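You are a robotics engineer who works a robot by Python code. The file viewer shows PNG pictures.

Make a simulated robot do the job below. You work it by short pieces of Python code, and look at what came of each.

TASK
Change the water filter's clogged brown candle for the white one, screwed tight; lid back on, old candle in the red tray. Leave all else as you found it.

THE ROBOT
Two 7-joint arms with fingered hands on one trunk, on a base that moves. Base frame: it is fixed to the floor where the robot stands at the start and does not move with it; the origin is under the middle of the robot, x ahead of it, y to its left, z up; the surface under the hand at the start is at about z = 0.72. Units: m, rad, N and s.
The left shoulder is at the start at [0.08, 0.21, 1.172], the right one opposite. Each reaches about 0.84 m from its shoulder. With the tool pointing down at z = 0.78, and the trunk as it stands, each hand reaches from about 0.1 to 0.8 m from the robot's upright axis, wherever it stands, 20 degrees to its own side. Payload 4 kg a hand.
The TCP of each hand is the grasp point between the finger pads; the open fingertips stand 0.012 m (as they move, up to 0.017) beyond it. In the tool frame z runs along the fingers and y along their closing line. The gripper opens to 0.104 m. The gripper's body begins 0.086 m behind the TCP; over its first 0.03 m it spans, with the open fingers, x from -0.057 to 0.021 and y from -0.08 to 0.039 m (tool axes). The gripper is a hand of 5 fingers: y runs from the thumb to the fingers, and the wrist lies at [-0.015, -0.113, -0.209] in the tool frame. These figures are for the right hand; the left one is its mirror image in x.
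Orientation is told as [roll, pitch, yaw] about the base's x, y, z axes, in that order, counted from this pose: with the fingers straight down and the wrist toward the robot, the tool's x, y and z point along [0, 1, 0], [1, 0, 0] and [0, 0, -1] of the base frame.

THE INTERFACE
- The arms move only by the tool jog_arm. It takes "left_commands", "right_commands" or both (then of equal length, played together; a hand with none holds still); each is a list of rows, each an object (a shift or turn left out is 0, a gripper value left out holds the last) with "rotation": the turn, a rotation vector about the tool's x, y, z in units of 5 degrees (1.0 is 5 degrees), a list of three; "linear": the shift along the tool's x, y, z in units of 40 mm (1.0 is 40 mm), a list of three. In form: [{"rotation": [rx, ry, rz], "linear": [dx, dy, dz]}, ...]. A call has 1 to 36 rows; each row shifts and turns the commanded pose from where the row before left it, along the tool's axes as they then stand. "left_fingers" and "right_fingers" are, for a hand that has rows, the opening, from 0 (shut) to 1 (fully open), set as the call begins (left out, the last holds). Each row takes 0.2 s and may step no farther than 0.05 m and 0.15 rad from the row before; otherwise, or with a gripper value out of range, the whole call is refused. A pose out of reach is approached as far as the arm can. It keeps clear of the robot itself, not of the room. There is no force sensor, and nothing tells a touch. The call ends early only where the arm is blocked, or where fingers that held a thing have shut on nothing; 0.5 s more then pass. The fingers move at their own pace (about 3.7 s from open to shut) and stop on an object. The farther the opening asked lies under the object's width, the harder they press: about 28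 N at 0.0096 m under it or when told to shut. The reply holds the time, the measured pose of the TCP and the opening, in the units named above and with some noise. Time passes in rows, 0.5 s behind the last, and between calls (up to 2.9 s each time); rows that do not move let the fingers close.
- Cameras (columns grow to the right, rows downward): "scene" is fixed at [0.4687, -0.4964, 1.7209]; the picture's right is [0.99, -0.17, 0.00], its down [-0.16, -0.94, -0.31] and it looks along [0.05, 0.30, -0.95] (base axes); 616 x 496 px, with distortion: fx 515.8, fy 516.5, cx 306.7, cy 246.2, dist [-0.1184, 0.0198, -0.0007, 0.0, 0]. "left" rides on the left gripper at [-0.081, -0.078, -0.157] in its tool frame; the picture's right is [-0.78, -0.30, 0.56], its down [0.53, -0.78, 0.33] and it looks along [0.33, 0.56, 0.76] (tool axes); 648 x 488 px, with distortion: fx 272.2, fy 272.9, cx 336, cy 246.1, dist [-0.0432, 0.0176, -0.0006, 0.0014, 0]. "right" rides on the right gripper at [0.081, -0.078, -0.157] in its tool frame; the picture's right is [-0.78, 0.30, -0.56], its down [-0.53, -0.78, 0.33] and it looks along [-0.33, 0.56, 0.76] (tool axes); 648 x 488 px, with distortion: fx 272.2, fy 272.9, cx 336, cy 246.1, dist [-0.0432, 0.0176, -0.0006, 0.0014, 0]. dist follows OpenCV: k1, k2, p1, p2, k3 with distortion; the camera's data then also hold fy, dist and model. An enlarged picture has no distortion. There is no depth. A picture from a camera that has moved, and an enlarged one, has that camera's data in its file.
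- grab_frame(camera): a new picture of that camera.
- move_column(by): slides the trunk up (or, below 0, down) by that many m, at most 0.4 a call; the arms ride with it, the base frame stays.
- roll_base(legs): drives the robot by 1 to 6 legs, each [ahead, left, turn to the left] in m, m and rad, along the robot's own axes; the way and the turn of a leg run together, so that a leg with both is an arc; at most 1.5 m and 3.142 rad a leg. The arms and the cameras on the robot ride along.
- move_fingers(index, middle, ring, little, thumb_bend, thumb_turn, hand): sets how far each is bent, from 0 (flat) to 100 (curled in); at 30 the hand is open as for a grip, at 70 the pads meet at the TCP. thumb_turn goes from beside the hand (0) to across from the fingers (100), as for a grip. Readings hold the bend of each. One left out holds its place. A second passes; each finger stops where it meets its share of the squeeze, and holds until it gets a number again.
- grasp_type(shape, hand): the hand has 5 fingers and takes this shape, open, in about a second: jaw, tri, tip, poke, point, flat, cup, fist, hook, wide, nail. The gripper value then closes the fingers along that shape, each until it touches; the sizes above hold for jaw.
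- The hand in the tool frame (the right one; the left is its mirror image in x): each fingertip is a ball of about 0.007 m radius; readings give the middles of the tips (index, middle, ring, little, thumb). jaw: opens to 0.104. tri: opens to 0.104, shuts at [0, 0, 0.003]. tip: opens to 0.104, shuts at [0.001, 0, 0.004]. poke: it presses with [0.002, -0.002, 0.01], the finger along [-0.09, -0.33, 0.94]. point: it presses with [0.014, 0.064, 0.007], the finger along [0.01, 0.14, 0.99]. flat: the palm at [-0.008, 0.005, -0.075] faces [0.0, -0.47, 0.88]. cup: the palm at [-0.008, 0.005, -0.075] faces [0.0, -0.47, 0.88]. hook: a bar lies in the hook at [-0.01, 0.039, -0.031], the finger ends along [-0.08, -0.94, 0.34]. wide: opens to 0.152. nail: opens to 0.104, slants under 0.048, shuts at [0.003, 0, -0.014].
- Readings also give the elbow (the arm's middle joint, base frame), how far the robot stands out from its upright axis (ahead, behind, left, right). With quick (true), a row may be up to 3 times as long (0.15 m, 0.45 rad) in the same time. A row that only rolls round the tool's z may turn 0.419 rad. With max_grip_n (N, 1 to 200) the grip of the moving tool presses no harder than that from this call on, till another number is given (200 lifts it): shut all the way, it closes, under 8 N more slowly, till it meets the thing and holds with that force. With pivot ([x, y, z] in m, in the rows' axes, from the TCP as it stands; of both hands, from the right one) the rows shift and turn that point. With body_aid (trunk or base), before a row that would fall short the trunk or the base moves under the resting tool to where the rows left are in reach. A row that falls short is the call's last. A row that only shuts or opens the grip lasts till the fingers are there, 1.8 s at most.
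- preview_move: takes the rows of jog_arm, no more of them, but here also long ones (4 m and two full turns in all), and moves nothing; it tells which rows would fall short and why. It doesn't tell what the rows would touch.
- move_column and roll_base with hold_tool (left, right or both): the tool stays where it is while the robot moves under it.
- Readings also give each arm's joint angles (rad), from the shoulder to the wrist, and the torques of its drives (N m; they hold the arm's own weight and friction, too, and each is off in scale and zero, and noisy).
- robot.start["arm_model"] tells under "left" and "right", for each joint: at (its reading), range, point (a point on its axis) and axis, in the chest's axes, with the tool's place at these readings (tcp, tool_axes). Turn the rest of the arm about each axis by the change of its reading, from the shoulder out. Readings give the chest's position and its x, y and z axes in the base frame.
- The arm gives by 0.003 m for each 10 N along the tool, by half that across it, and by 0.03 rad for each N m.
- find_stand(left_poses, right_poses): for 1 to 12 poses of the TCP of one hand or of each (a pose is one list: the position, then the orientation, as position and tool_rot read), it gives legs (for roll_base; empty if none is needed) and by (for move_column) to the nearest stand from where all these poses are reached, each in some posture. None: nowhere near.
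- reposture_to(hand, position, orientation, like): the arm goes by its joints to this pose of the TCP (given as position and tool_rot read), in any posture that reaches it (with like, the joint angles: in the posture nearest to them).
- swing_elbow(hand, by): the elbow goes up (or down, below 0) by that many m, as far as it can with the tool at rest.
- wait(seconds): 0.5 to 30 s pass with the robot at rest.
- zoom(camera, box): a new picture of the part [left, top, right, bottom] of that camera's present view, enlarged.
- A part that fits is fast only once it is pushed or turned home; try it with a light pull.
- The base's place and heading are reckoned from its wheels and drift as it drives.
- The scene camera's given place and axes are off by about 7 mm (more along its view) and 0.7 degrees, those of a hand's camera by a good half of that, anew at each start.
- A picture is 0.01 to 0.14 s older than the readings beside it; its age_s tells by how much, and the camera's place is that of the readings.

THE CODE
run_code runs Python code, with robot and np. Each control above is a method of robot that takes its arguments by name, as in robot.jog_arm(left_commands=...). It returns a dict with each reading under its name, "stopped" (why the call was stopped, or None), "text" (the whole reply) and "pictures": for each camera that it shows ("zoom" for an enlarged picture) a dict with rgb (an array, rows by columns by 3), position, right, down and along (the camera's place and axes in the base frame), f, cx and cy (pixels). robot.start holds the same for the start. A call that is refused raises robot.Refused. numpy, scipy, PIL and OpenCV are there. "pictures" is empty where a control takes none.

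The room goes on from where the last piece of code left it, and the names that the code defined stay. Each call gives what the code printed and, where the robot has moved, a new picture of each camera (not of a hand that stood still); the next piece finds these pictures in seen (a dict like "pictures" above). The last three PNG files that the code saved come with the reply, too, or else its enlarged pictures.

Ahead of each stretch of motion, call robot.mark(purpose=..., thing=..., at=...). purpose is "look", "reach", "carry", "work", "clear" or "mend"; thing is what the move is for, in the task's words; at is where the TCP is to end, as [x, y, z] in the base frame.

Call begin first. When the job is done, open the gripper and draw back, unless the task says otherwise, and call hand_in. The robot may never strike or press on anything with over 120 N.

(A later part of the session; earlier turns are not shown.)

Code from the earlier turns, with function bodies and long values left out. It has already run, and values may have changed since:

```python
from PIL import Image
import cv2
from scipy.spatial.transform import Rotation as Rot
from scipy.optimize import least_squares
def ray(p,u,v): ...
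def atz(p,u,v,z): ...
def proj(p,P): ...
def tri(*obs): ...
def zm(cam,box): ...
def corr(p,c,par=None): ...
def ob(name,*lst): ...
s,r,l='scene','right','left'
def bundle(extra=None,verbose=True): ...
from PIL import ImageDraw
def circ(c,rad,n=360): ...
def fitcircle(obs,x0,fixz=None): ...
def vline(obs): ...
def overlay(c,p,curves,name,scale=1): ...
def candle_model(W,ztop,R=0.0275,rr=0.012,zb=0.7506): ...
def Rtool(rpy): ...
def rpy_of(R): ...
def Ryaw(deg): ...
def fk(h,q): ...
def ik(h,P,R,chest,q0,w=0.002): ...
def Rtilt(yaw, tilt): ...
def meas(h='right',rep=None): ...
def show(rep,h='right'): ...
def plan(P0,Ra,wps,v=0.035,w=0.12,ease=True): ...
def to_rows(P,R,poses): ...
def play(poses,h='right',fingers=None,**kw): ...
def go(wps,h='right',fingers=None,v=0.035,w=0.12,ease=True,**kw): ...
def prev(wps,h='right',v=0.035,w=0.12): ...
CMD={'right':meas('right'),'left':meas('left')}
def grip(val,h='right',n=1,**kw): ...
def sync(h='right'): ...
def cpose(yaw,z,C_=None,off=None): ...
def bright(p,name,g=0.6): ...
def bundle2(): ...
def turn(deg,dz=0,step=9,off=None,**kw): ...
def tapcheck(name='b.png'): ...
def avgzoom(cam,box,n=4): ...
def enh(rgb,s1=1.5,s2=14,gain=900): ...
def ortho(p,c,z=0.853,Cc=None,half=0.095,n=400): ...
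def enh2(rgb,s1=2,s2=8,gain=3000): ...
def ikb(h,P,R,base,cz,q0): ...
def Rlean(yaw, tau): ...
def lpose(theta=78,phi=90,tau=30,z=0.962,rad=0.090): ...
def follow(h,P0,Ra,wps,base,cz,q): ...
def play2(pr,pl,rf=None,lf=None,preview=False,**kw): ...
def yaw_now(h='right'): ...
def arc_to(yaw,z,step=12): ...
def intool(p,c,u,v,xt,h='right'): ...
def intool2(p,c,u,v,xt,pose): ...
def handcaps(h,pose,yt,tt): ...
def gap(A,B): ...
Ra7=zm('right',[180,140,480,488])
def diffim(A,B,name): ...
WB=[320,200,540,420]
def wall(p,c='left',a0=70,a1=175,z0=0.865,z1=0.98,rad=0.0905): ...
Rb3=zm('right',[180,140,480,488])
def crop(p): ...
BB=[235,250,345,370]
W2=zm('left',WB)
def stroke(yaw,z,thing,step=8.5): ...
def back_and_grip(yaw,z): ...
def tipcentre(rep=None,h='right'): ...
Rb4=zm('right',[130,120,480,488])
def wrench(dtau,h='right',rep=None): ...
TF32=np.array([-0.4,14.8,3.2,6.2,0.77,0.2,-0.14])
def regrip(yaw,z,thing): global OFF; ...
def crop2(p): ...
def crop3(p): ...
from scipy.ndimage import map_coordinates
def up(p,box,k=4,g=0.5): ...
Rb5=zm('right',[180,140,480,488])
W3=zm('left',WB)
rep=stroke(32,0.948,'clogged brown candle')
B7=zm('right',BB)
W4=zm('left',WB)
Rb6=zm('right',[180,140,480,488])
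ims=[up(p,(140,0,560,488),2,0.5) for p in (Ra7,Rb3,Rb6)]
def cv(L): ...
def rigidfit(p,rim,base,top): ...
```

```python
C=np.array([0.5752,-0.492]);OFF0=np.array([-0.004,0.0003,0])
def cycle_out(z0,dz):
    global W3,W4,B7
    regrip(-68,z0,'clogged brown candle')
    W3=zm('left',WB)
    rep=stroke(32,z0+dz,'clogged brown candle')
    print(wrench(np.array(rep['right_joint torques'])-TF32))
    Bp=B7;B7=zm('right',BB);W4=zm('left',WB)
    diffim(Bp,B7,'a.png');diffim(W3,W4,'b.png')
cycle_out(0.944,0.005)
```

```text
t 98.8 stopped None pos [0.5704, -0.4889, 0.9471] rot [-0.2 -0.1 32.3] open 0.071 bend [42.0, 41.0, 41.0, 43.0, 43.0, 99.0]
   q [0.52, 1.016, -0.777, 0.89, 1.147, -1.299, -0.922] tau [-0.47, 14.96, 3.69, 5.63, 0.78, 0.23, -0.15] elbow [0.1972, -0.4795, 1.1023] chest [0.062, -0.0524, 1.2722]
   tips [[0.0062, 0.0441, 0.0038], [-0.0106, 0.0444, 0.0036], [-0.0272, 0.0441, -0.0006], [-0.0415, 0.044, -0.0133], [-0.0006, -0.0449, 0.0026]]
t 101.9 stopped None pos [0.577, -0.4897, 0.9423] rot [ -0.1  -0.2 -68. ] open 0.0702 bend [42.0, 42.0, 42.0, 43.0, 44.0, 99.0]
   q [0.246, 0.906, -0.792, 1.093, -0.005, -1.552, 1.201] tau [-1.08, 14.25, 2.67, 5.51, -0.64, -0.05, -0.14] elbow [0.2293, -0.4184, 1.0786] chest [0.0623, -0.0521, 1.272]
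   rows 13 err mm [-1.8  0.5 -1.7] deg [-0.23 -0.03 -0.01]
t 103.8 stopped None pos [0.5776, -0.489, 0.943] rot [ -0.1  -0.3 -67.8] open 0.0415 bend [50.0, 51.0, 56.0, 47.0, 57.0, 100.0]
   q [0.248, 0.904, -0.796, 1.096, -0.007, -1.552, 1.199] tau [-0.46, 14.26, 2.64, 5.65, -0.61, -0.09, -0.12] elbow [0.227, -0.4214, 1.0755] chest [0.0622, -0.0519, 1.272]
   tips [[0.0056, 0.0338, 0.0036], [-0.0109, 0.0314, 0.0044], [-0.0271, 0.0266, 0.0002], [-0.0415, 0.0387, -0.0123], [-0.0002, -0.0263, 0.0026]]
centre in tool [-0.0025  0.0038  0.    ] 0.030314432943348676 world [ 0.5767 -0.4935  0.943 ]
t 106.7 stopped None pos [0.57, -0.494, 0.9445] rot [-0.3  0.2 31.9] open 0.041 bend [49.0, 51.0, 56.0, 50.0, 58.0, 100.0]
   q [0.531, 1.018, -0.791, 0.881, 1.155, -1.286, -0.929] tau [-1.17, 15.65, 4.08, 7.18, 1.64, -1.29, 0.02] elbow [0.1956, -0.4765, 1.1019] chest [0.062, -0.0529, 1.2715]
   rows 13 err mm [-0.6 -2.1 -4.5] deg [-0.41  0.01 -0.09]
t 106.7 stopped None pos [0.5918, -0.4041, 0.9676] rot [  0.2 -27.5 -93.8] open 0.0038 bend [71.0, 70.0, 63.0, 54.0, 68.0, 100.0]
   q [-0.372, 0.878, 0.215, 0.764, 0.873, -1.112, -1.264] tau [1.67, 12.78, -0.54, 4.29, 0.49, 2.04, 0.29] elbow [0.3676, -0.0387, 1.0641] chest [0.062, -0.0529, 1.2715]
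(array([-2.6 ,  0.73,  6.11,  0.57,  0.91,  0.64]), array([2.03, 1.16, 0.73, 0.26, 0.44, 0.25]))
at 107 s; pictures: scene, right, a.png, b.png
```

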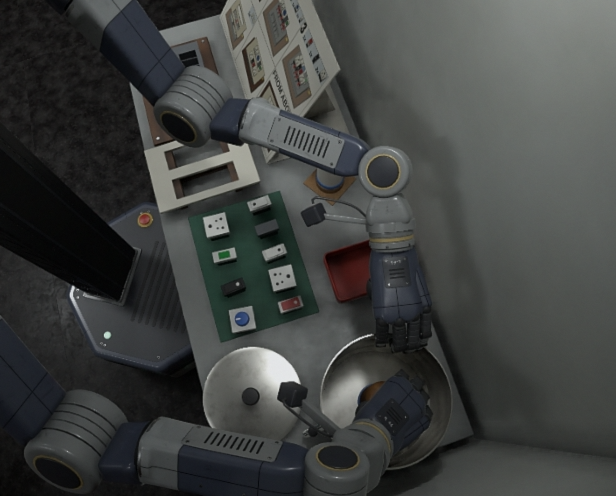

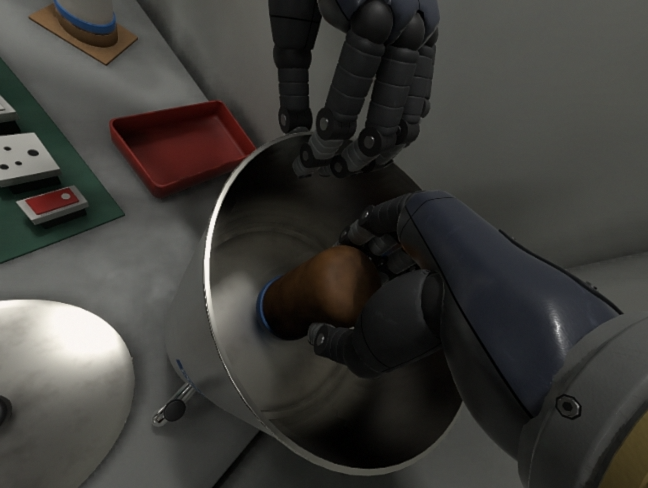

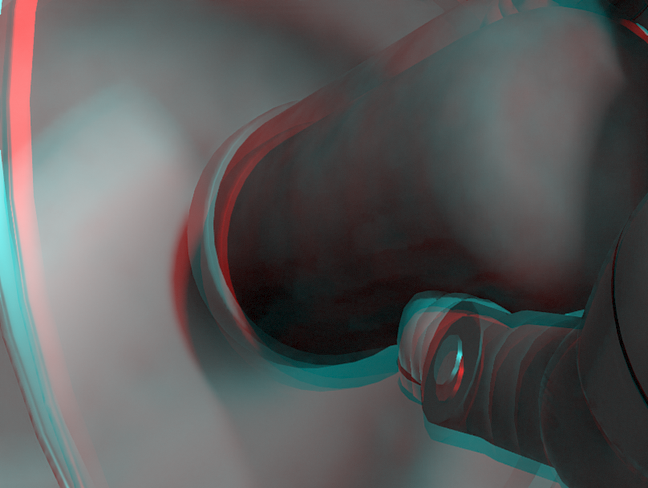

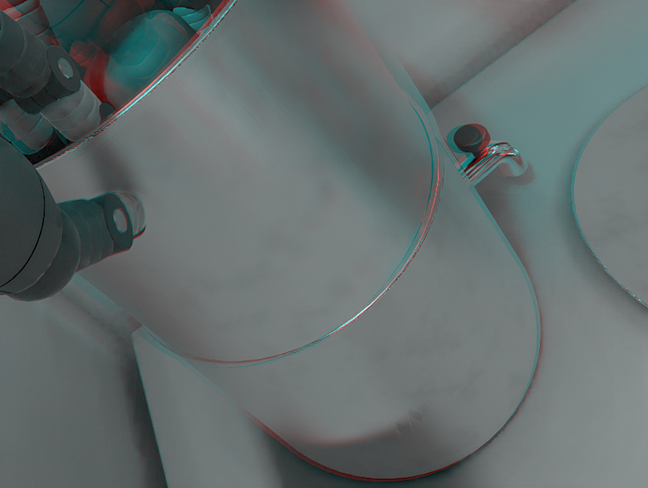

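```python
C=np.array([0.5758,-0.493]);OFF0=np.array([-0.0045,-0.0005,0])
cycle_out(0.945,0.005)
```

```text
t 108.1 stopped None pos [0.5685, -0.4937, 0.9479] rot [ 0.   0.4 32. ] open 0.0744 bend [42.0, 42.0, 43.0, 42.0, 42.0, 99.0]
   q [0.527, 1.023, -0.791, 0.883, 1.157, -1.297, -0.922] tau [-0.75, 15.07, 3.49, 5.72, 0.74, 0.22, -0.17] elbow [0.1976, -0.4803, 1.1053] chest [0.0633, -0.0529, 1.2734]
   tips [[0.0064, 0.0438, 0.0047], [-0.0112, 0.0441, 0.0038], [-0.0262, 0.0433, 0.0], [-0.0421, 0.0449, -0.0128], [-0.001, -0.0453, 0.0035]]
t 111.1 stopped None pos [0.5786, -0.4934, 0.9446] rot [ -0.4  -0.3 -68.1] open 0.0741 bend [42.0, 42.0, 42.0, 42.0, 42.0, 99.0]
   q [0.262, 0.927, -0.834, 1.08, 0.03, -1.55, 1.213] tau [-0.29, 13.61, 2.48, 5.74, -0.6, 0.1, -0.09] elbow [0.2324, -0.424, 1.0804] chest [0.0636, -0.0525, 1.2734]
   rows 13 err mm [-1.6 -1.6 -0.4] deg [-0.42  0.27 -0.13]
t 113.0 stopped None pos [0.5785, -0.4932, 0.9434] rot [ -0.2  -0.2 -67.8] open 0.0404 bend [52.0, 53.0, 58.0, 58.0, 55.0, 100.0]
   q [0.262, 0.925, -0.834, 1.082, 0.03, -1.546, 1.213] tau [-0.47, 14.98, 2.78, 5.43, -0.7, 0.01, -0.14] elbow [0.2309, -0.4245, 1.0817] chest [0.0636, -0.0526, 1.2733]
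   tips [[0.0066, 0.031, 0.0045], [-0.0113, 0.0294, 0.0035], [-0.0287, 0.0233, 0.0001], [-0.0436, 0.0253, -0.0113], [-0.0001, -0.0291, 0.0031]]
centre in tool [-0.0032  0.0012  0.    ] 0.03063150012966512 world [ 0.576  -0.4956  0.9434]
t 116.0 stopped None pos [0.5738, -0.4921, 0.9464] rot [-0.5  0.  31.7] open 0.0388 bend [51.0, 52.0, 58.0, 58.0, 58.0, 100.0]
   q [0.536, 1.033, -0.831, 0.881, 1.185, -1.267, -0.915] tau [-1.42, 15.55, 3.72, 6.59, 1.56, -1.3, 0.07] elbow [0.1937, -0.4829, 1.1052] chest [0.0635, -0.054, 1.273]
   rows 13 err mm [ 0.8 -1.2 -3.6] deg [-0.39 -0.24 -0.26]
t 116.0 stopped None pos [0.5921, -0.4053, 0.9674] rot [  0.2 -27.6 -93.7] open 0.0041 bend [71.0, 70.0, 63.0, 54.0, 68.0, 100.0]
   q [-0.37, 0.878, 0.215, 0.764, 0.874, -1.112, -1.265] tau [1.79, 13.29, -0.74, 4.18, 0.51, 1.86, 0.36] elbow [0.3696, -0.0391, 1.0653] chest [0.0635, -0.054, 1.273]
(array([ 0.56, -0.52,  4.82,  0.85,  1.55,  0.9 ]), array([2.04, 1.14, 0.73, 0.25, 0.44, 0.24]))
at 116 s; pictures: scene, a.png, b.png
```

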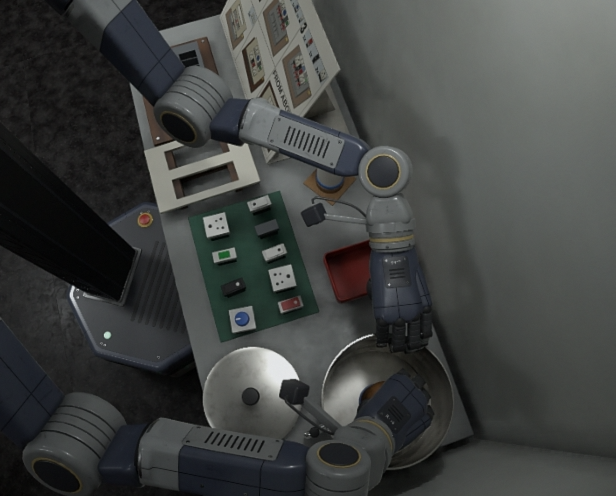

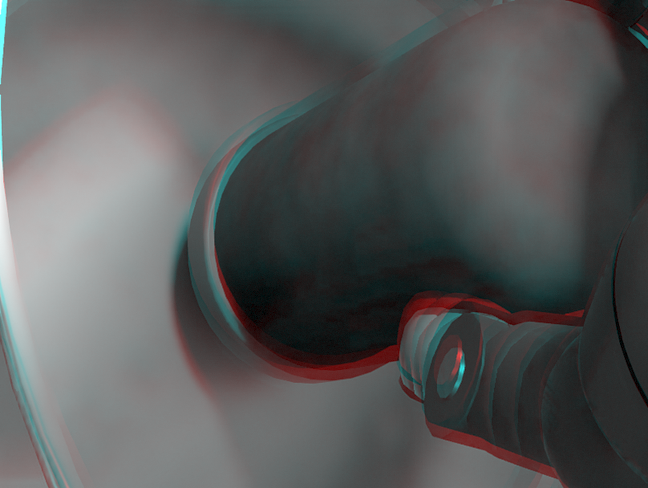

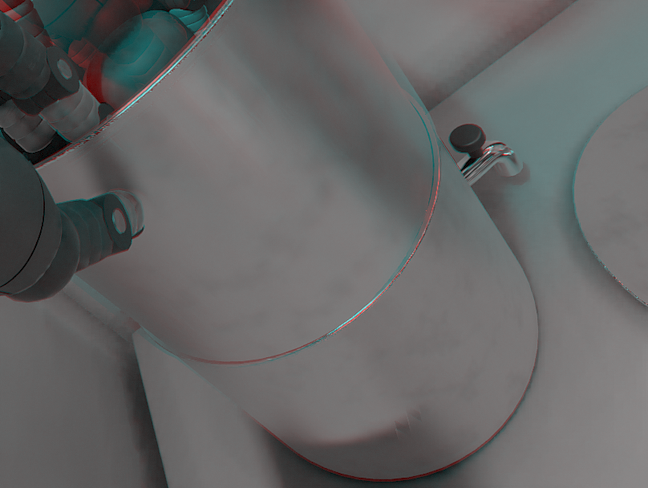

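```python
Rb7=zm('right',[180,140,480,488])
Image.fromarray(up(Rb7,(140,0,560,488),2,0.5)).save('a.png')
bright(zm('right',[245,270,315,350]),'b.png',0.5)
```

```text
at 116 s; pictures: a.png, b.png
```

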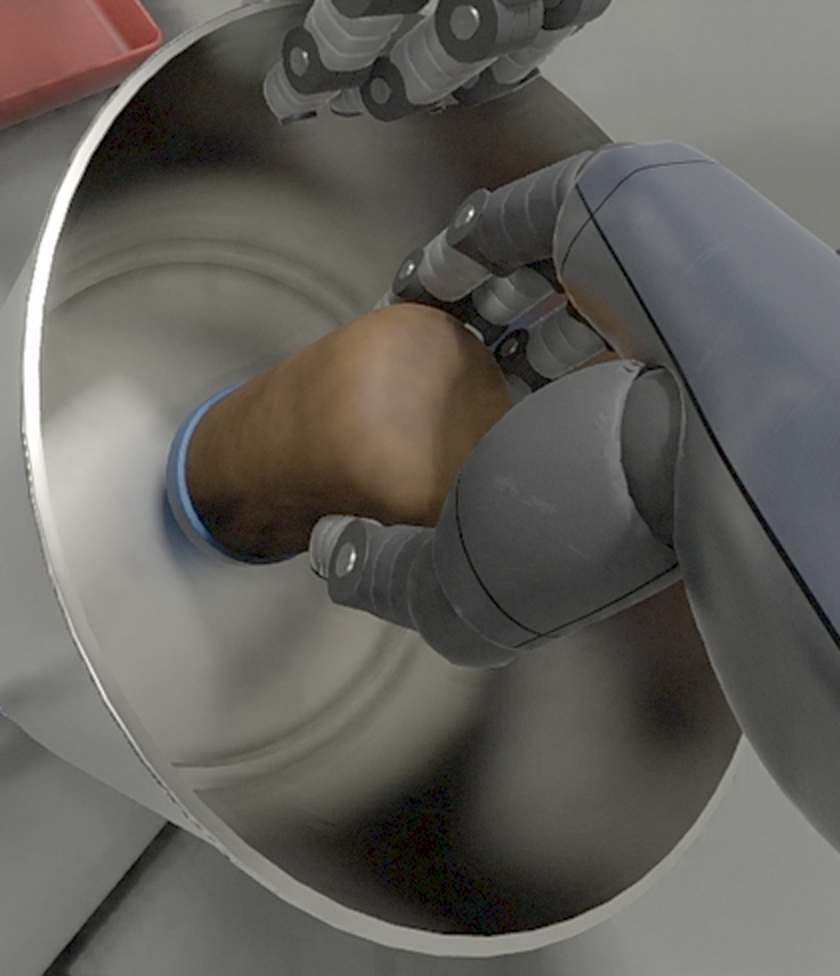

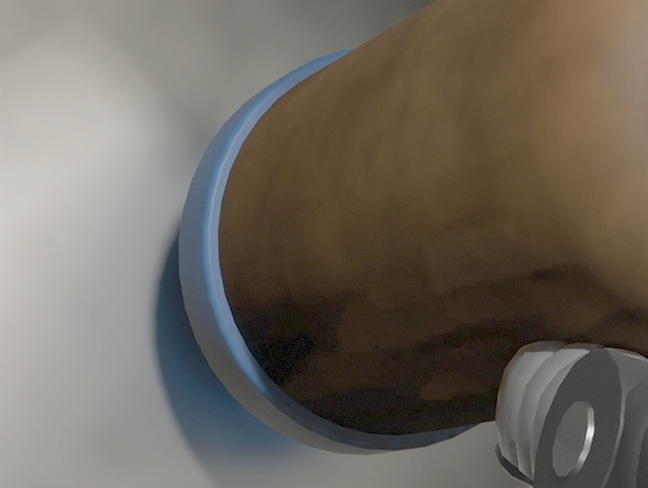

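```python
print(rigidfit(Rb7,cv([(40,400),(55,265),(93,160),(180,55),(735,735),(695,828),(615,903),(480,935),(340,897),(235,828)]),cv([(185,470),(199,422),(228,394),(198,517),(232,552)]),cv([(412,303),(470,326),(507,385)])))
def rigidauto(p,x0,name=None):
    q=corr(p,r);img=(np.asarray(p['rgb'],float)/255)**.5
    gray=cv2.GaussianBlur(img.mean(2),(0,0),.7);rb=cv2.GaussianBlur(img[...,0]-img[...,2],(0,0),.7)
    x=np.array(x0,float)
    camdir=np.degrees(np.arctan2(*(q['position']-x[:3])[[1,0]]))
    for it,span in enumerate((4,2.5,2)):
        Rm=Rot.from_rotvec([x[3],x[4],0]).as_matrix();sets=[]
        for h,rad_,angs,ch,sg in ((0,.0888,list(range(-95,-35,4))+list(range(62,120,4)),gray,1),(-.1186+x[5],.0272,range(-65,60,6),rb,-1),(-.0326+x[5],.026,range(-160,-85,5),rb,-1)):
            a=np.radians(camdir+np.array(list(angs)));U=np.stack([np.cos(a),np.sin(a),0*a],1)
            A=proj(q,(U*rad_+[0,0,h])@Rm.T+x[:3]);a2=a+.01;A2=proj(q,(np.stack([np.cos(a2),np.sin(a2),0*a],1)*rad_+[0,0,h])@Rm.T+x[:3]);B=proj(q,(U*(rad_+.001)+[0,0,h])@Rm.T+x[:3])
            T=A2-A;N=np.stack([-T[:,1],T[:,0]],1);N*=np.sign((N*(B-A)).sum(1))[:,None];N/=np.linalg.norm(N,axis=1)[:,None]
            t=np.arange(-span,span+.01,.1);pts=[]
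            for a_,n_ in zip(A,N):
                L=a_+t[:,None]*n_
                if L.min()<1 or L[:,1].max()>486: continue
                g=sg*np.gradient(map_coordinates(ch,[L[:,1],L[:,0]],order=3,prefilter=False));pts.append(L[g.argmax()])
            sets.append(np.array(pts))
        x,e=rigidfit(p,*sets)
    if name:
        im=Image.fromarray((img*255).astype(np.uint8)).resize((1296,976));d=ImageDraw.Draw(im)
        for S_ in sets:
            for u,v in S_: d.ellipse([2*u-1,2*v-1,2*u+2,2*v+2],fill=(255,255,0))
        im.save(name)
    return x,e
print(rigidauto(Rb3,[0.57,-0.4917,0.9903,-0.0039,0.0055,0.002]))
print(rigidauto(Rb5,[0.572,-0.4904,0.9901,-0.0149,0.0197,0.006]))
print(rigidauto(Rb6,[0.5738,-0.4904,0.9901,-0.0149,0.0197,0.007]))
print(rigidauto(Rb7,[0.574,-0.4904,0.9901,-0.0149,0.0197,0.008],'a.png'))
```

```text
(array([ 0.5742, -0.4907,  0.9906, -0.015 ,  0.0151,  0.0072]), np.float64(0.0011625614151169056))
(array([ 0.5695, -0.4915,  0.9908, -0.0023, -0.0069,  0.0015]), np.float64(0.0014437852045794675))
(array([ 0.5736, -0.4897,  0.9915, -0.0225,  0.0043,  0.0036]), np.float64(0.0012589939750489582))
(array([ 0.5731, -0.4896,  0.9917, -0.0171,  0.0004,  0.005 ]), np.float64(0.0017414700461194227))
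(array([ 0.5736, -0.4901,  0.9912, -0.0145,  0.0008,  0.0061]), np.float64(0.0014991750118474173))
at 116 s; pictures: a.png
```

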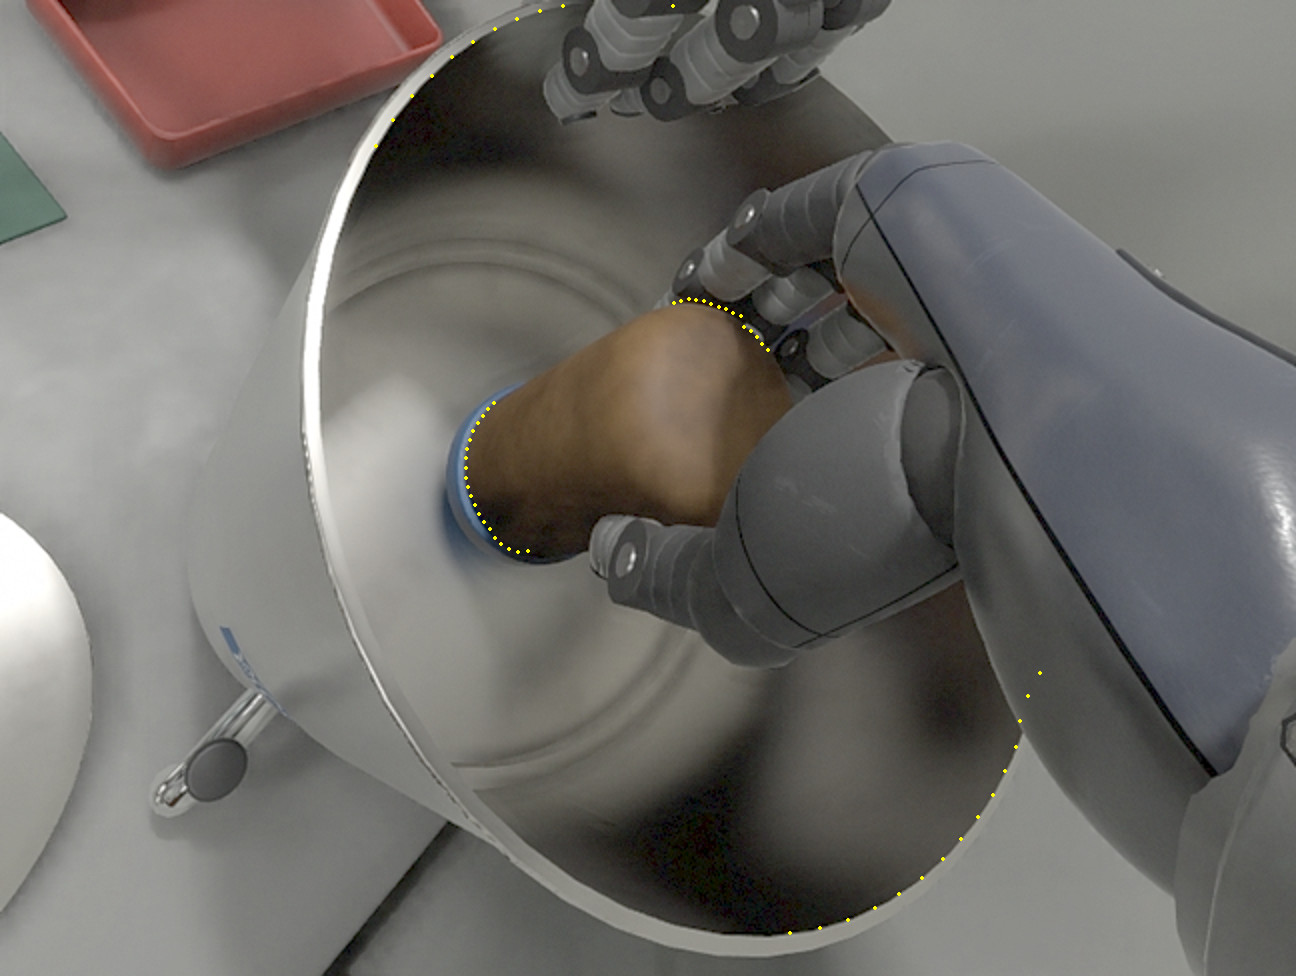

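```python
cycle_out(0.946,0.005)
Rb8=zm('right',[180,140,480,488]);print(rigidauto(Rb8,[0.574,-0.4904,0.9911,-0.0149,0.003,0.007]))
```

```text
t 117.3 stopped None pos [0.5715, -0.4893, 0.9482] rot [ 0.   0.2 31.9] open 0.0734 bend [41.0, 42.0, 42.0, 43.0, 43.0, 99.0]
   q [0.532, 1.037, -0.831, 0.878, 1.189, -1.276, -0.909] tau [-0.62, 14.85, 3.6, 5.74, 0.73, 0.24, -0.13] elbow [0.1961, -0.4834, 1.1123] chest [0.0615, -0.0523, 1.2725]
   tips [[0.0061, 0.0438, 0.0043], [-0.011, 0.0439, 0.0044], [-0.0284, 0.0439, -0.0001], [-0.0425, 0.0445, -0.0131], [0.0003, -0.0453, 0.0033]]
t 120.4 stopped None pos [0.5792, -0.4921, 0.945] rot [ -0.2   0.  -68.1] open 0.0731 bend [42.0, 42.0, 42.0, 43.0, 43.0, 99.0]
   q [0.262, 0.932, -0.836, 1.084, 0.037, -1.555, 1.215] tau [-0.77, 14.25, 2.99, 5.47, -0.53, 0.09, -0.21] elbow [0.2307, -0.426, 1.0835] chest [0.062, -0.0518, 1.2726]
   rows 13 err mm [-1.  -0.3 -1. ] deg [-0.09  0.21 -0.07]
t 122.3 stopped None pos [0.5793, -0.4903, 0.9451] rot [ -0.3  -0.1 -67.8] open 0.0423 bend [50.0, 52.0, 57.0, 46.0, 56.0, 100.0]
   q [0.262, 0.93, -0.838, 1.086, 0.038, -1.555, 1.213] tau [0.02, 14.52, 2.94, 5.68, -0.86, 0.28, -0.13] elbow [0.2294, -0.4266, 1.0837] chest [0.0618, -0.0517, 1.2726]
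   tips [[0.005, 0.0335, 0.0042], [-0.0116, 0.0305, 0.0032], [-0.0283, 0.0253, 0.0002], [-0.0427, 0.0404, -0.0127], [-0.0006, -0.028, 0.0033]]
centre in tool [-0.0025  0.0027  0.    ] 0.03088184972834072 world [ 0.578  -0.4938  0.9451]
t 125.4 stopped None pos [0.5728, -0.4938, 0.9468] rot [-0.3  0.2 32.4] open 0.0413 bend [50.0, 50.0, 57.0, 45.0, 58.0, 100.0]
   q [0.531, 1.04, -0.824, 0.866, 1.189, -1.276, -0.929] tau [0.01, 16.7, 4.58, 7.22, 1.29, -0.83, -0.02] elbow [0.1961, -0.4786, 1.1083] chest [0.0632, -0.0523, 1.2724]
   rows 13 err mm [ 0.6 -1.5 -4.2] deg [-0.36  0.04  0.37]
t 125.4 stopped None pos [0.5911, -0.4053, 0.9674] rot [  0.  -27.5 -93.7] open 0.0036 bend [71.0, 70.0, 63.0, 55.0, 68.0, 100.0]
   q [-0.372, 0.878, 0.215, 0.763, 0.874, -1.112, -1.265] tau [2.75, 13.07, -0.4, 4.24, 0.31, 2.17, 0.25] elbow [0.3681, -0.0386, 1.0657] chest [0.0632, -0.0523, 1.2724]
(array([-3.16, -0.8 ,  7.02,  0.4 ,  0.62,  0.42]), array([2.05, 1.16, 0.73, 0.26, 0.44, 0.25]))
(array([ 0.5755, -0.4901,  0.9918, -0.0203,  0.0033,  0.0057]), np.float64(0.001292213036763027))
at 125 s; pictures: scene, a.png, b.png
```

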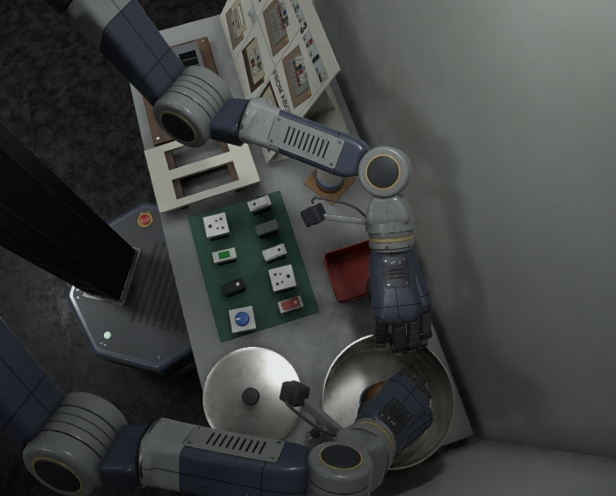

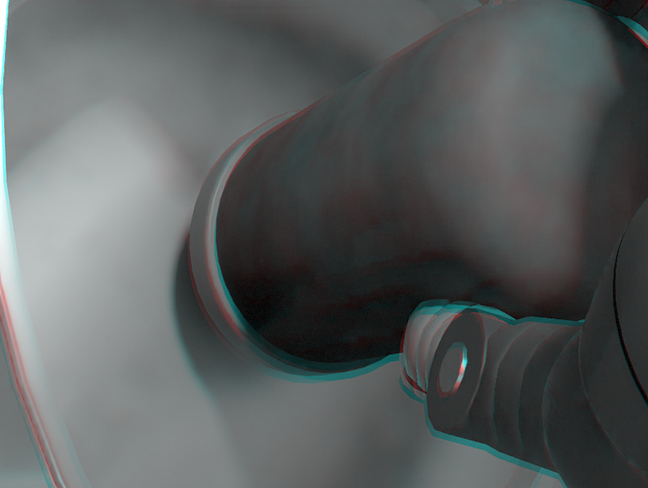

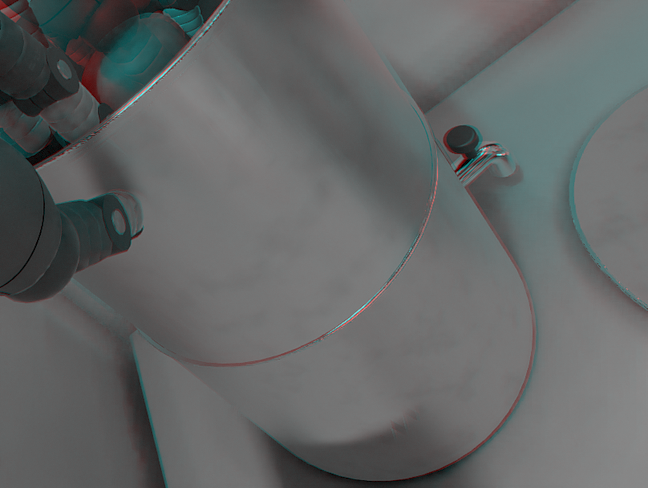

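```python
robot.mark(purpose='work',thing='clogged brown candle',at=CMD['right'][0].tolist())
rep=grip(0.3,'left');show(rep)
print(wrench(np.array(rep['right_joint torques'])-TF32))
Rb9=zm('right',[180,140,480,488]);print(rigidauto(Rb9,[0.5755,-0.4904,0.9911,-0.01,0.003,0.007]))
W5=zm('left',WB);diffim(W4,W5,'a.png');diffim(Rb8,Rb9,'b.png');bright(W5,'c.png')
```

```text
t 127.0 stopped None pos [0.5929, -0.4048, 0.9671] rot [ -0.1 -27.8 -93. ] open 0.0331 bend [59.0, 58.0, 58.0, 52.0, 57.0, 100.0]
   q [-0.374, 0.874, 0.218, 0.763, 0.878, -1.101, -1.262] tau [1.17, 13.17, -1.14, 4.5, 0.56, 0.68, 0.15] elbow [0.3665, -0.039, 1.0652] chest [0.0633, -0.0539, 1.2721]
   tips [[-0.0058, 0.0218, 0.0037], [0.011, 0.0229, 0.004], [0.0268, 0.0244, 0.0005], [0.0418, 0.0328, -0.0124], [-0.0004, -0.0242, 0.0035]]
t 127.0 stopped None pos [0.5721, -0.4941, 0.9481] rot [-0.1  0.2 32.4] open 0.0407 bend [50.0, 51.0, 57.0, 45.0, 55.0, 100.0]
   q [0.531, 1.038, -0.822, 0.873, 1.19, -1.283, -0.925] tau [-0.86, 16.96, 4.48, 6.66, 1.24, -0.08, 0.03] elbow [0.1945, -0.4822, 1.1117] chest [0.0633, -0.0539, 1.2721]
(array([ 3.91, -2.51,  4.83,  0.7 ,  1.32,  0.66]), array([2.04, 1.15, 0.73, 0.25, 0.44, 0.25]))
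(array([ 0.5766, -0.4897,  0.992 , -0.0057,  0.0172,  0.0061]), np.float64(0.0012705034705073025))
at 127 s; pictures: scene, left, a.png, b.png, c.png
```

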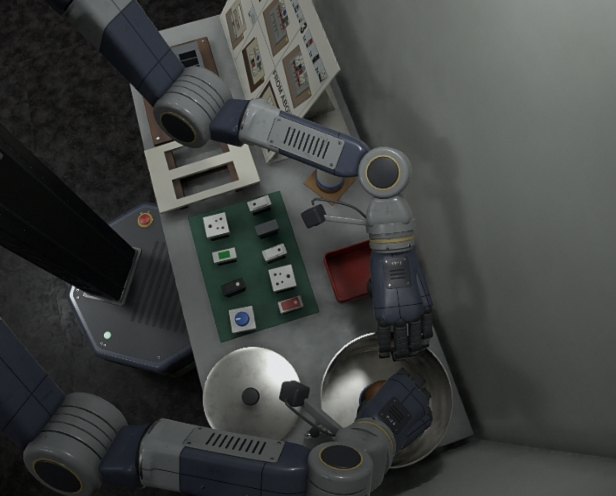

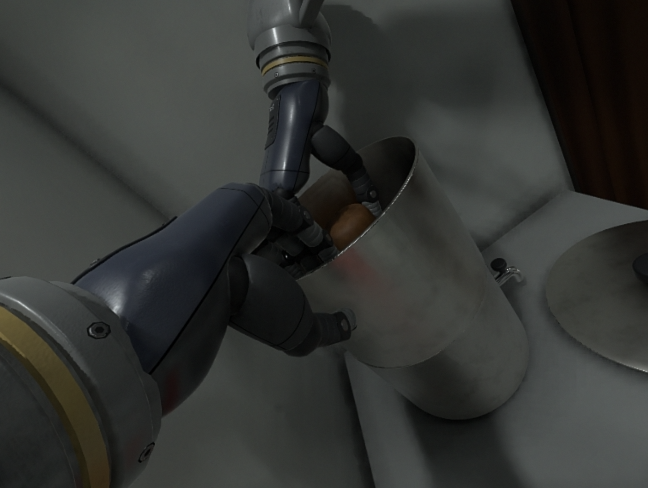

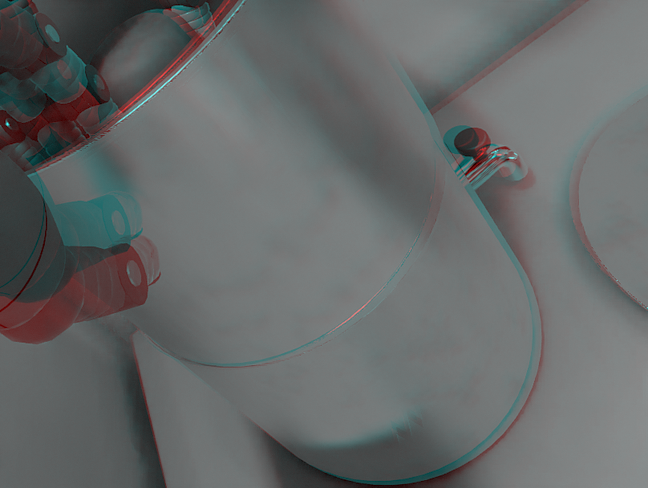

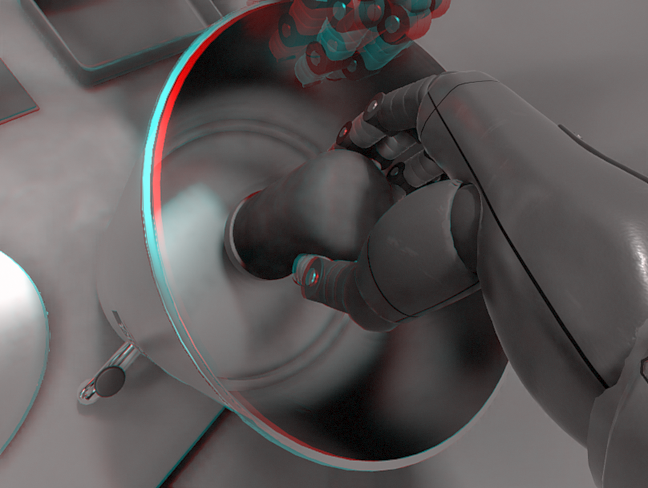

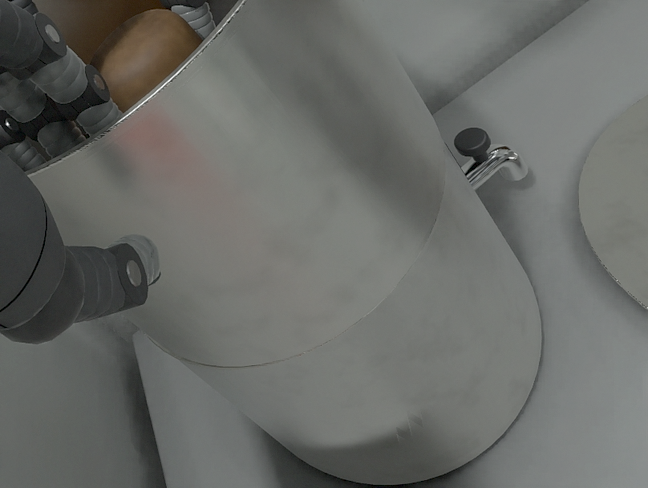

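```python
P,R=CMD['right']
robot.mark(purpose='work',thing='clogged brown candle',at=(P+[0,0,.006]).tolist())
rep=play([(P+[0,0,.0015*i],R) for i in range(1,5)])
print(wrench(np.array(rep['right_joint torques'])-TF32))
Rb10=zm('right',[180,140,480,488]);print(rigidauto(Rb10,[0.5765,-0.49,0.994,-0.005,0.01,0.009]))
W6=zm('left',WB);diffim(W5,W6,'a.png');diffim(Rb9,Rb10,'b.png');bright(W6,'c.png')
```

```text
t 128.2 stopped None pos [0.5726, -0.4915, 0.9507] rot [ 0.3  0.7 32.4] open 0.0412 bend [49.0, 51.0, 57.0, 45.0, 55.0, 99.0]
   q [0.531, 1.044, -0.822, 0.878, 1.187, -1.295, -0.913] tau [0.68, 19.01, 5.57, 7.39, 1.19, 0.34, -0.04] elbow [0.1965, -0.4827, 1.112] chest [0.0635, -0.0537, 1.272]
   rows 4 err mm [ 0.4  0.8 -6.3] deg [-0.12  0.73  0.43]
(array([ 1.36, -3.88,  8.45,  0.58,  0.74,  0.43]), array([2.03, 1.14, 0.73, 0.25, 0.44, 0.24]))
(array([ 0.5765, -0.4905,  0.996 ,  0.02  ,  0.0062,  0.0051]), np.float64(0.0018656836083343377))
at 128 s; pictures: scene, a.png, b.png, c.png
```

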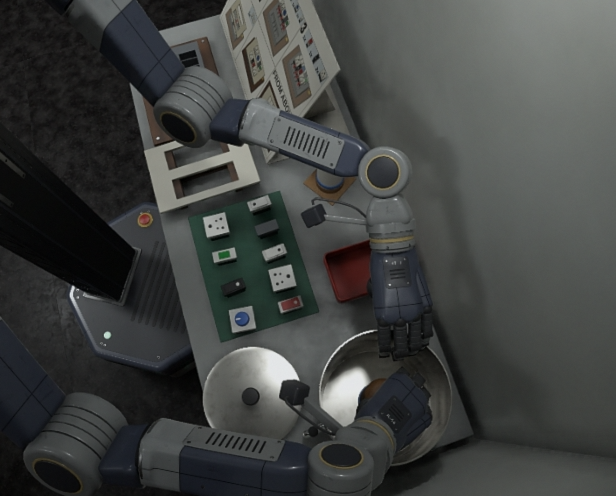

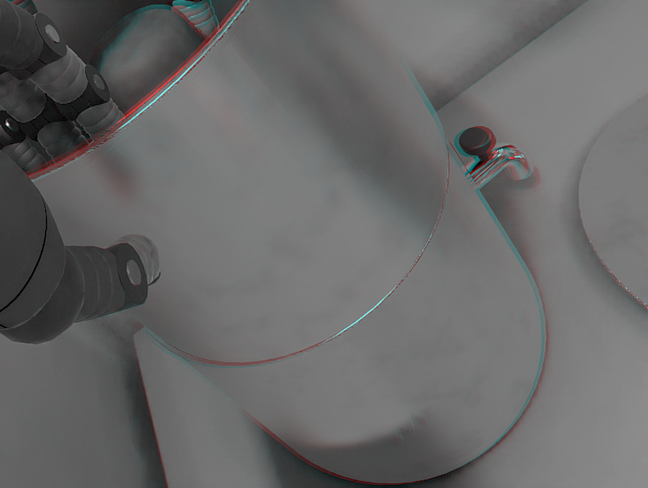

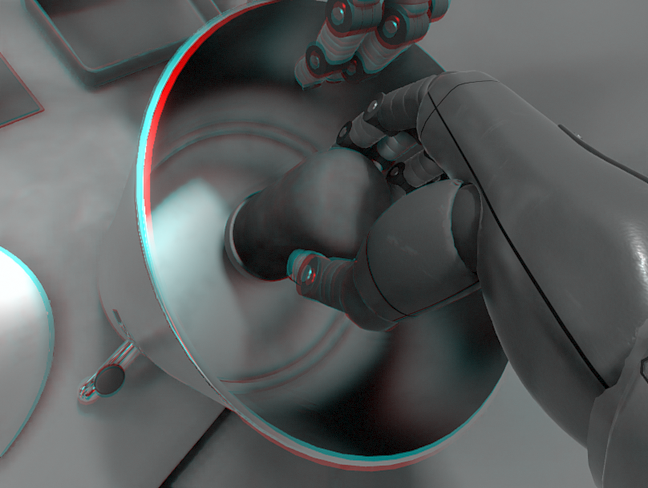

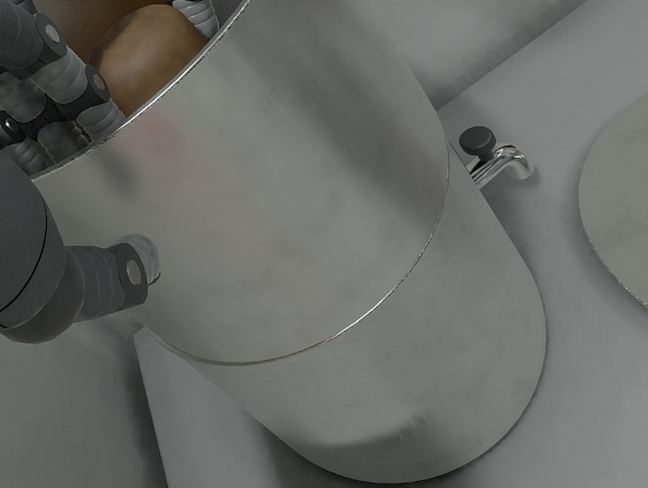

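```python
sync('left');P,R=meas('left')
robot.mark(purpose='work',thing="rim of the water filter's upper vessel, to hold it",at=(P+[0.004,0.001,0.006]).tolist())
rep=play([(P+np.array([0.004,0.001,0.006])*t,R) for t in (.3,.7,1,1)],'left',fingers=0.55);show(rep)
print(wrench(np.array(rep['right_joint torques'])-TF32))
Rb11=zm('right',[180,140,480,488]);print(rigidauto(Rb11,[0.5765,-0.49,0.996,0.01,0.01,0.007]))
W7=zm('left',WB);diffim(W6,W7,'a.png');diffim(Rb10,Rb11,'b.png');bright(zm('right',[260,70,440,220]),'c.png')
```

```text
t 130.1 stopped None pos [0.5987, -0.4034, 0.9736] rot [ -0.3 -27.8 -92.8] open 0.0565 bend [49.0, 48.0, 48.0, 48.0, 49.0, 100.0]
   q [-0.363, 0.89, 0.216, 0.761, 0.873, -1.115, -1.253] tau [0.19, 13.79, -1.33, 5.08, 0.74, 0.68, 0.18] elbow [0.3707, -0.0423, 1.066] chest [0.0634, -0.0537, 1.272]
   rows 4 err mm [1.8 0.1 0.2] deg [0.13 0.3  0.13]
t 130.1 stopped None pos [0.5727, -0.4933, 0.952] rot [ 0.   0.5 32.3] open 0.0404 bend [50.0, 52.0, 57.0, 45.0, 55.0, 100.0]
   q [0.534, 1.045, -0.819, 0.878, 1.189, -1.295, -0.916] tau [-0.5, 18.45, 5.73, 7.83, 1.46, 0.71, -0.05] elbow [0.1998, -0.4847, 1.1118] chest [0.0634, -0.0537, 1.272]
(array([ 2.6 , -2.1 ,  7.71,  0.42,  0.48,  0.31]), array([2.03, 1.15, 0.73, 0.25, 0.44, 0.25]))
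(array([ 0.5748, -0.4893,  0.9944, -0.0238,  0.0276,  0.0124]), np.float64(0.0018195922725624952))
at 130 s; pictures: scene, left, a.png, b.png, c.png
```

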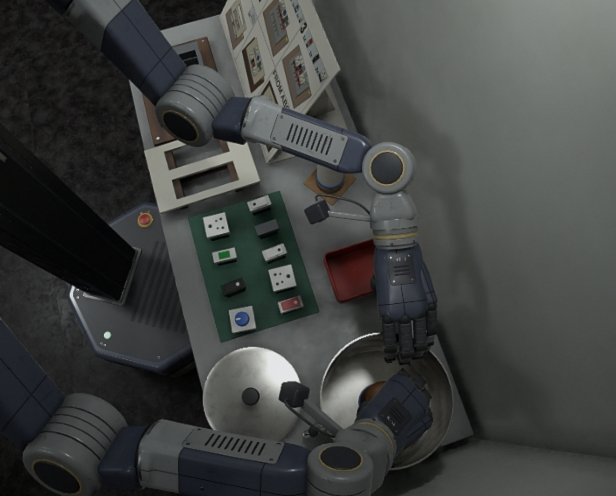

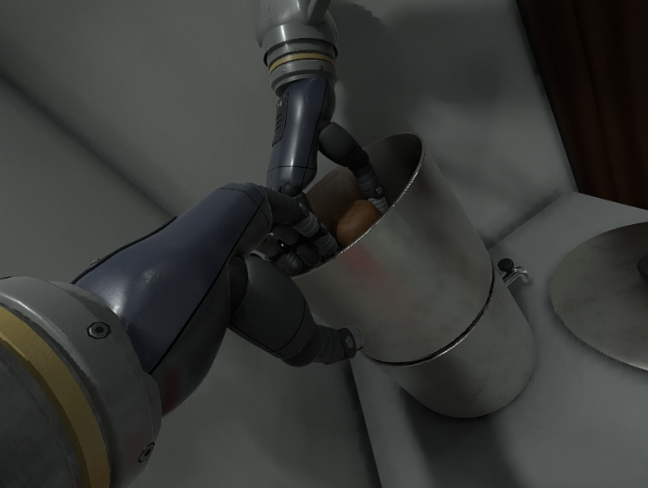

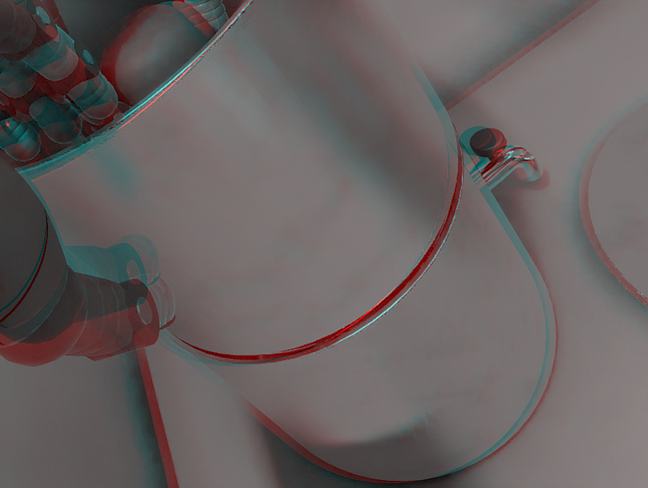

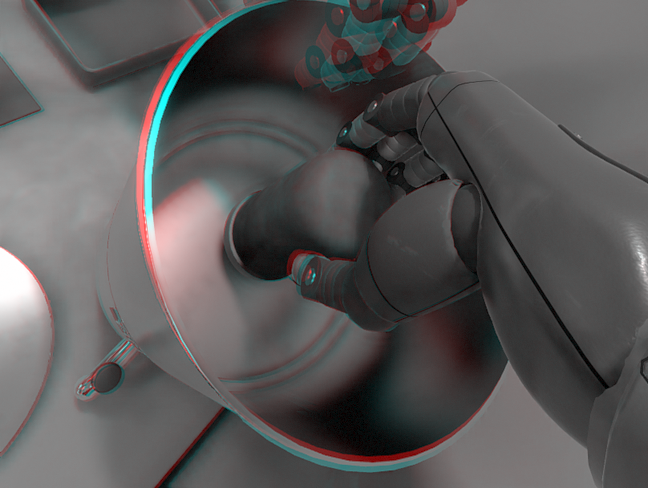

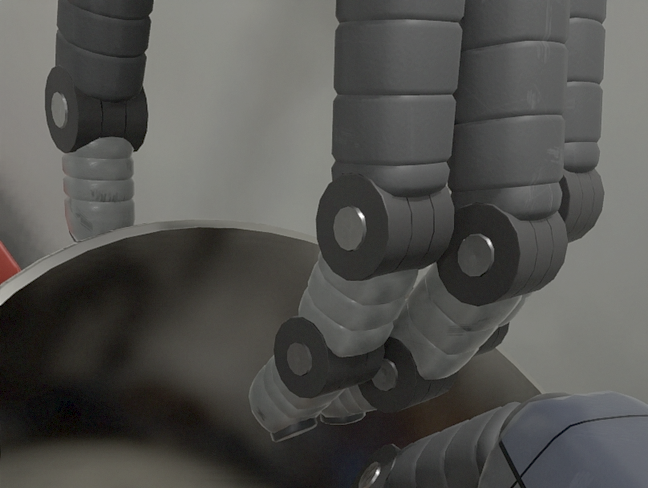

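```python
FE={'rim':(0,.0888,0),'base':(-.1186,.0272,1),'top':(-.0326,.0262,1),'floor':(-.135,.076,0)}
def edges(p,x,span,FE):
    q=corr(p,r);img=(np.asarray(p['rgb'],float)/255)**.5
    gray=cv2.GaussianBlur(img.mean(2),(0,0),.7);rb=cv2.GaussianBlur(img[...,0]-img[...,2],(0,0),.7);gs=cv2.GaussianBlur(img.mean(2),(0,0),1.2)
    camdir=np.degrees(np.arctan2(*(q['position']-x[:3])[[1,0]]));Rm=Rot.from_rotvec([x[3],x[4],0]).as_matrix();sets={}
    for nm,angs,ch,sg in (('rim',list(range(-92,-2,3))+list(range(30,100,3)),gray,1),('base',range(-65,45,5),rb,-1),('top',range(-125,-88,3),rb,-1),('floor',list(range(-120,-55,3))+list(range(65,110,3)),gs,0)):
        h,rad_,mv=FE[nm];h=h+mv*x[5]
        a=np.radians(camdir+np.array(list(angs)))
        f=lambda a,rr:proj(q,(np.stack([np.cos(a),np.sin(a),0*a],1)*rr+[0,0,h])@Rm.T+x[:3])
        A=f(a,rad_);T=f(a+.01,rad_)-A;N=np.stack([-T[:,1],T[:,0]],1);N*=np.sign((N*(f(a,rad_+.001)-A)).sum(1))[:,None];N/=np.linalg.norm(N,axis=1)[:,None]
        sp=span*(2 if nm=='rim' else 1);t=np.arange(-sp,sp+.01,.1);pts=[]
        for a_,n_ in zip(A,N):
            L=a_+t[:,None]*n_
            if L.min()<1 or L[:,1].max()>486: continue
            v=map_coordinates(ch,[L[:,1],L[:,0]],order=3,prefilter=False)
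            g=sg*np.gradient(v) if sg else -v
            pts.append(L[g.argmax()])
        sets[nm]=np.array(pts)
    return sets
def resid(p,sets,x,FE,q=None):
    q=q or corr(p,r);Rm=Rot.from_rotvec([x[3],x[4],0]).as_matrix();out=[]
    for nm,pts in sets.items():
        h,rad_,mv=FE[nm];h=h+mv*x[5]
        d=(np.outer((pts[:,0]-q['cx'])/q['f'],q['right'])+np.outer((pts[:,1]-q['cy'])/q['f'],q['down'])+q['along'])@Rm;o=(q['position']-x[:3])@Rm
        P=o+d*((h-o[2])/d[:,2])[:,None];out.append((np.linalg.norm(P[:,:2],axis=1)-rad_)/.0003)
    return np.concatenate(out)
def fit1(p,x,FE,usefloor=True):
    x=np.array(x,float)
    for i,span in enumerate((6,4,3,2.5)):
        sets=edges(p,x,span,FE);ss=dict(sets)
        if i<1 or not usefloor: ss.pop('floor')
        so=least_squares(lambda y:resid(p,ss,y,FE),x,x_scale=.01,loss='cauchy');x=so.x
    return x,sets,np.sqrt(np.median(so.fun**2))
pics=[(98,Rb3,[0.5695,-0.4915,0.9908,0,0,.002]),(300,Rb4,[0.572,-0.489,0.991,-.01,0,.003]),(500,Rb5,[0.5736,-0.4897,0.9915,-.02,0,.004]),(600,Rb6,[0.5731,-0.4896,0.9917,-.017,0,.005]),(800,Rb7,[0.5736,-0.49,0.9912,-.015,0,.005]),(900,Rb8,[0.5755,-0.49,0.9918,-.02,0,.005]),(900,Rb9,[0.5766,-0.4897,0.992,0,0.01,.005]),(900,Rb10,[0.5765,-0.4905,0.996,0.01,0,.005]),(900,Rb11,[0.576,-0.49,0.996,0,0.01,.005])]
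fits=[fit1(p,x,FE,False) for _,p,x in pics]
for (a,_,_),f in zip(pics,fits): print(a,f[0],round(f[2],2))
def drawsets(p,sets,name):
    im=Image.fromarray(((np.asarray(p['rgb'],float)/255)**.5*255).astype(np.uint8)).resize((1296,976));d=ImageDraw.Draw(im)
    for S_ in sets.values():
        for u,v in S_: d.ellipse([2*u-1,2*v-1,2*u+2,2*v+2],fill=(255,0,0))
    im.save(name)
drawsets(Rb11,fits[-1][1],'a.png')
```

```text
98 [ 0.5696 -0.4916  0.991   0.0019 -0.0081  0.0012] 0.26
300 [ 0.5696 -0.4868  0.9909  0.0015 -0.0051  0.0032] 0.22
500 [ 0.5736 -0.4899  0.9913 -0.0206  0.0085  0.0047] 0.2
600 [ 0.5734 -0.4897  0.9922 -0.0136  0.0019  0.0045] 0.19
800 [ 0.5738 -0.4902  0.9915 -0.0149  0.004   0.0061] 0.21
900 [ 0.5751 -0.4905  0.9916 -0.0144  0.0002  0.0067] 0.19
900 [ 0.5731 -0.4874  0.9931 -0.0231 -0.0141  0.0065] 0.15
900 [ 0.5751 -0.4883  0.9937 -0.0208  0.0468  0.0087] 0.83
900 [ 0.5722 -0.4907  0.9955 -0.0201 -0.0053  0.0066] 0.18
at 130 s; pictures: a.png
```

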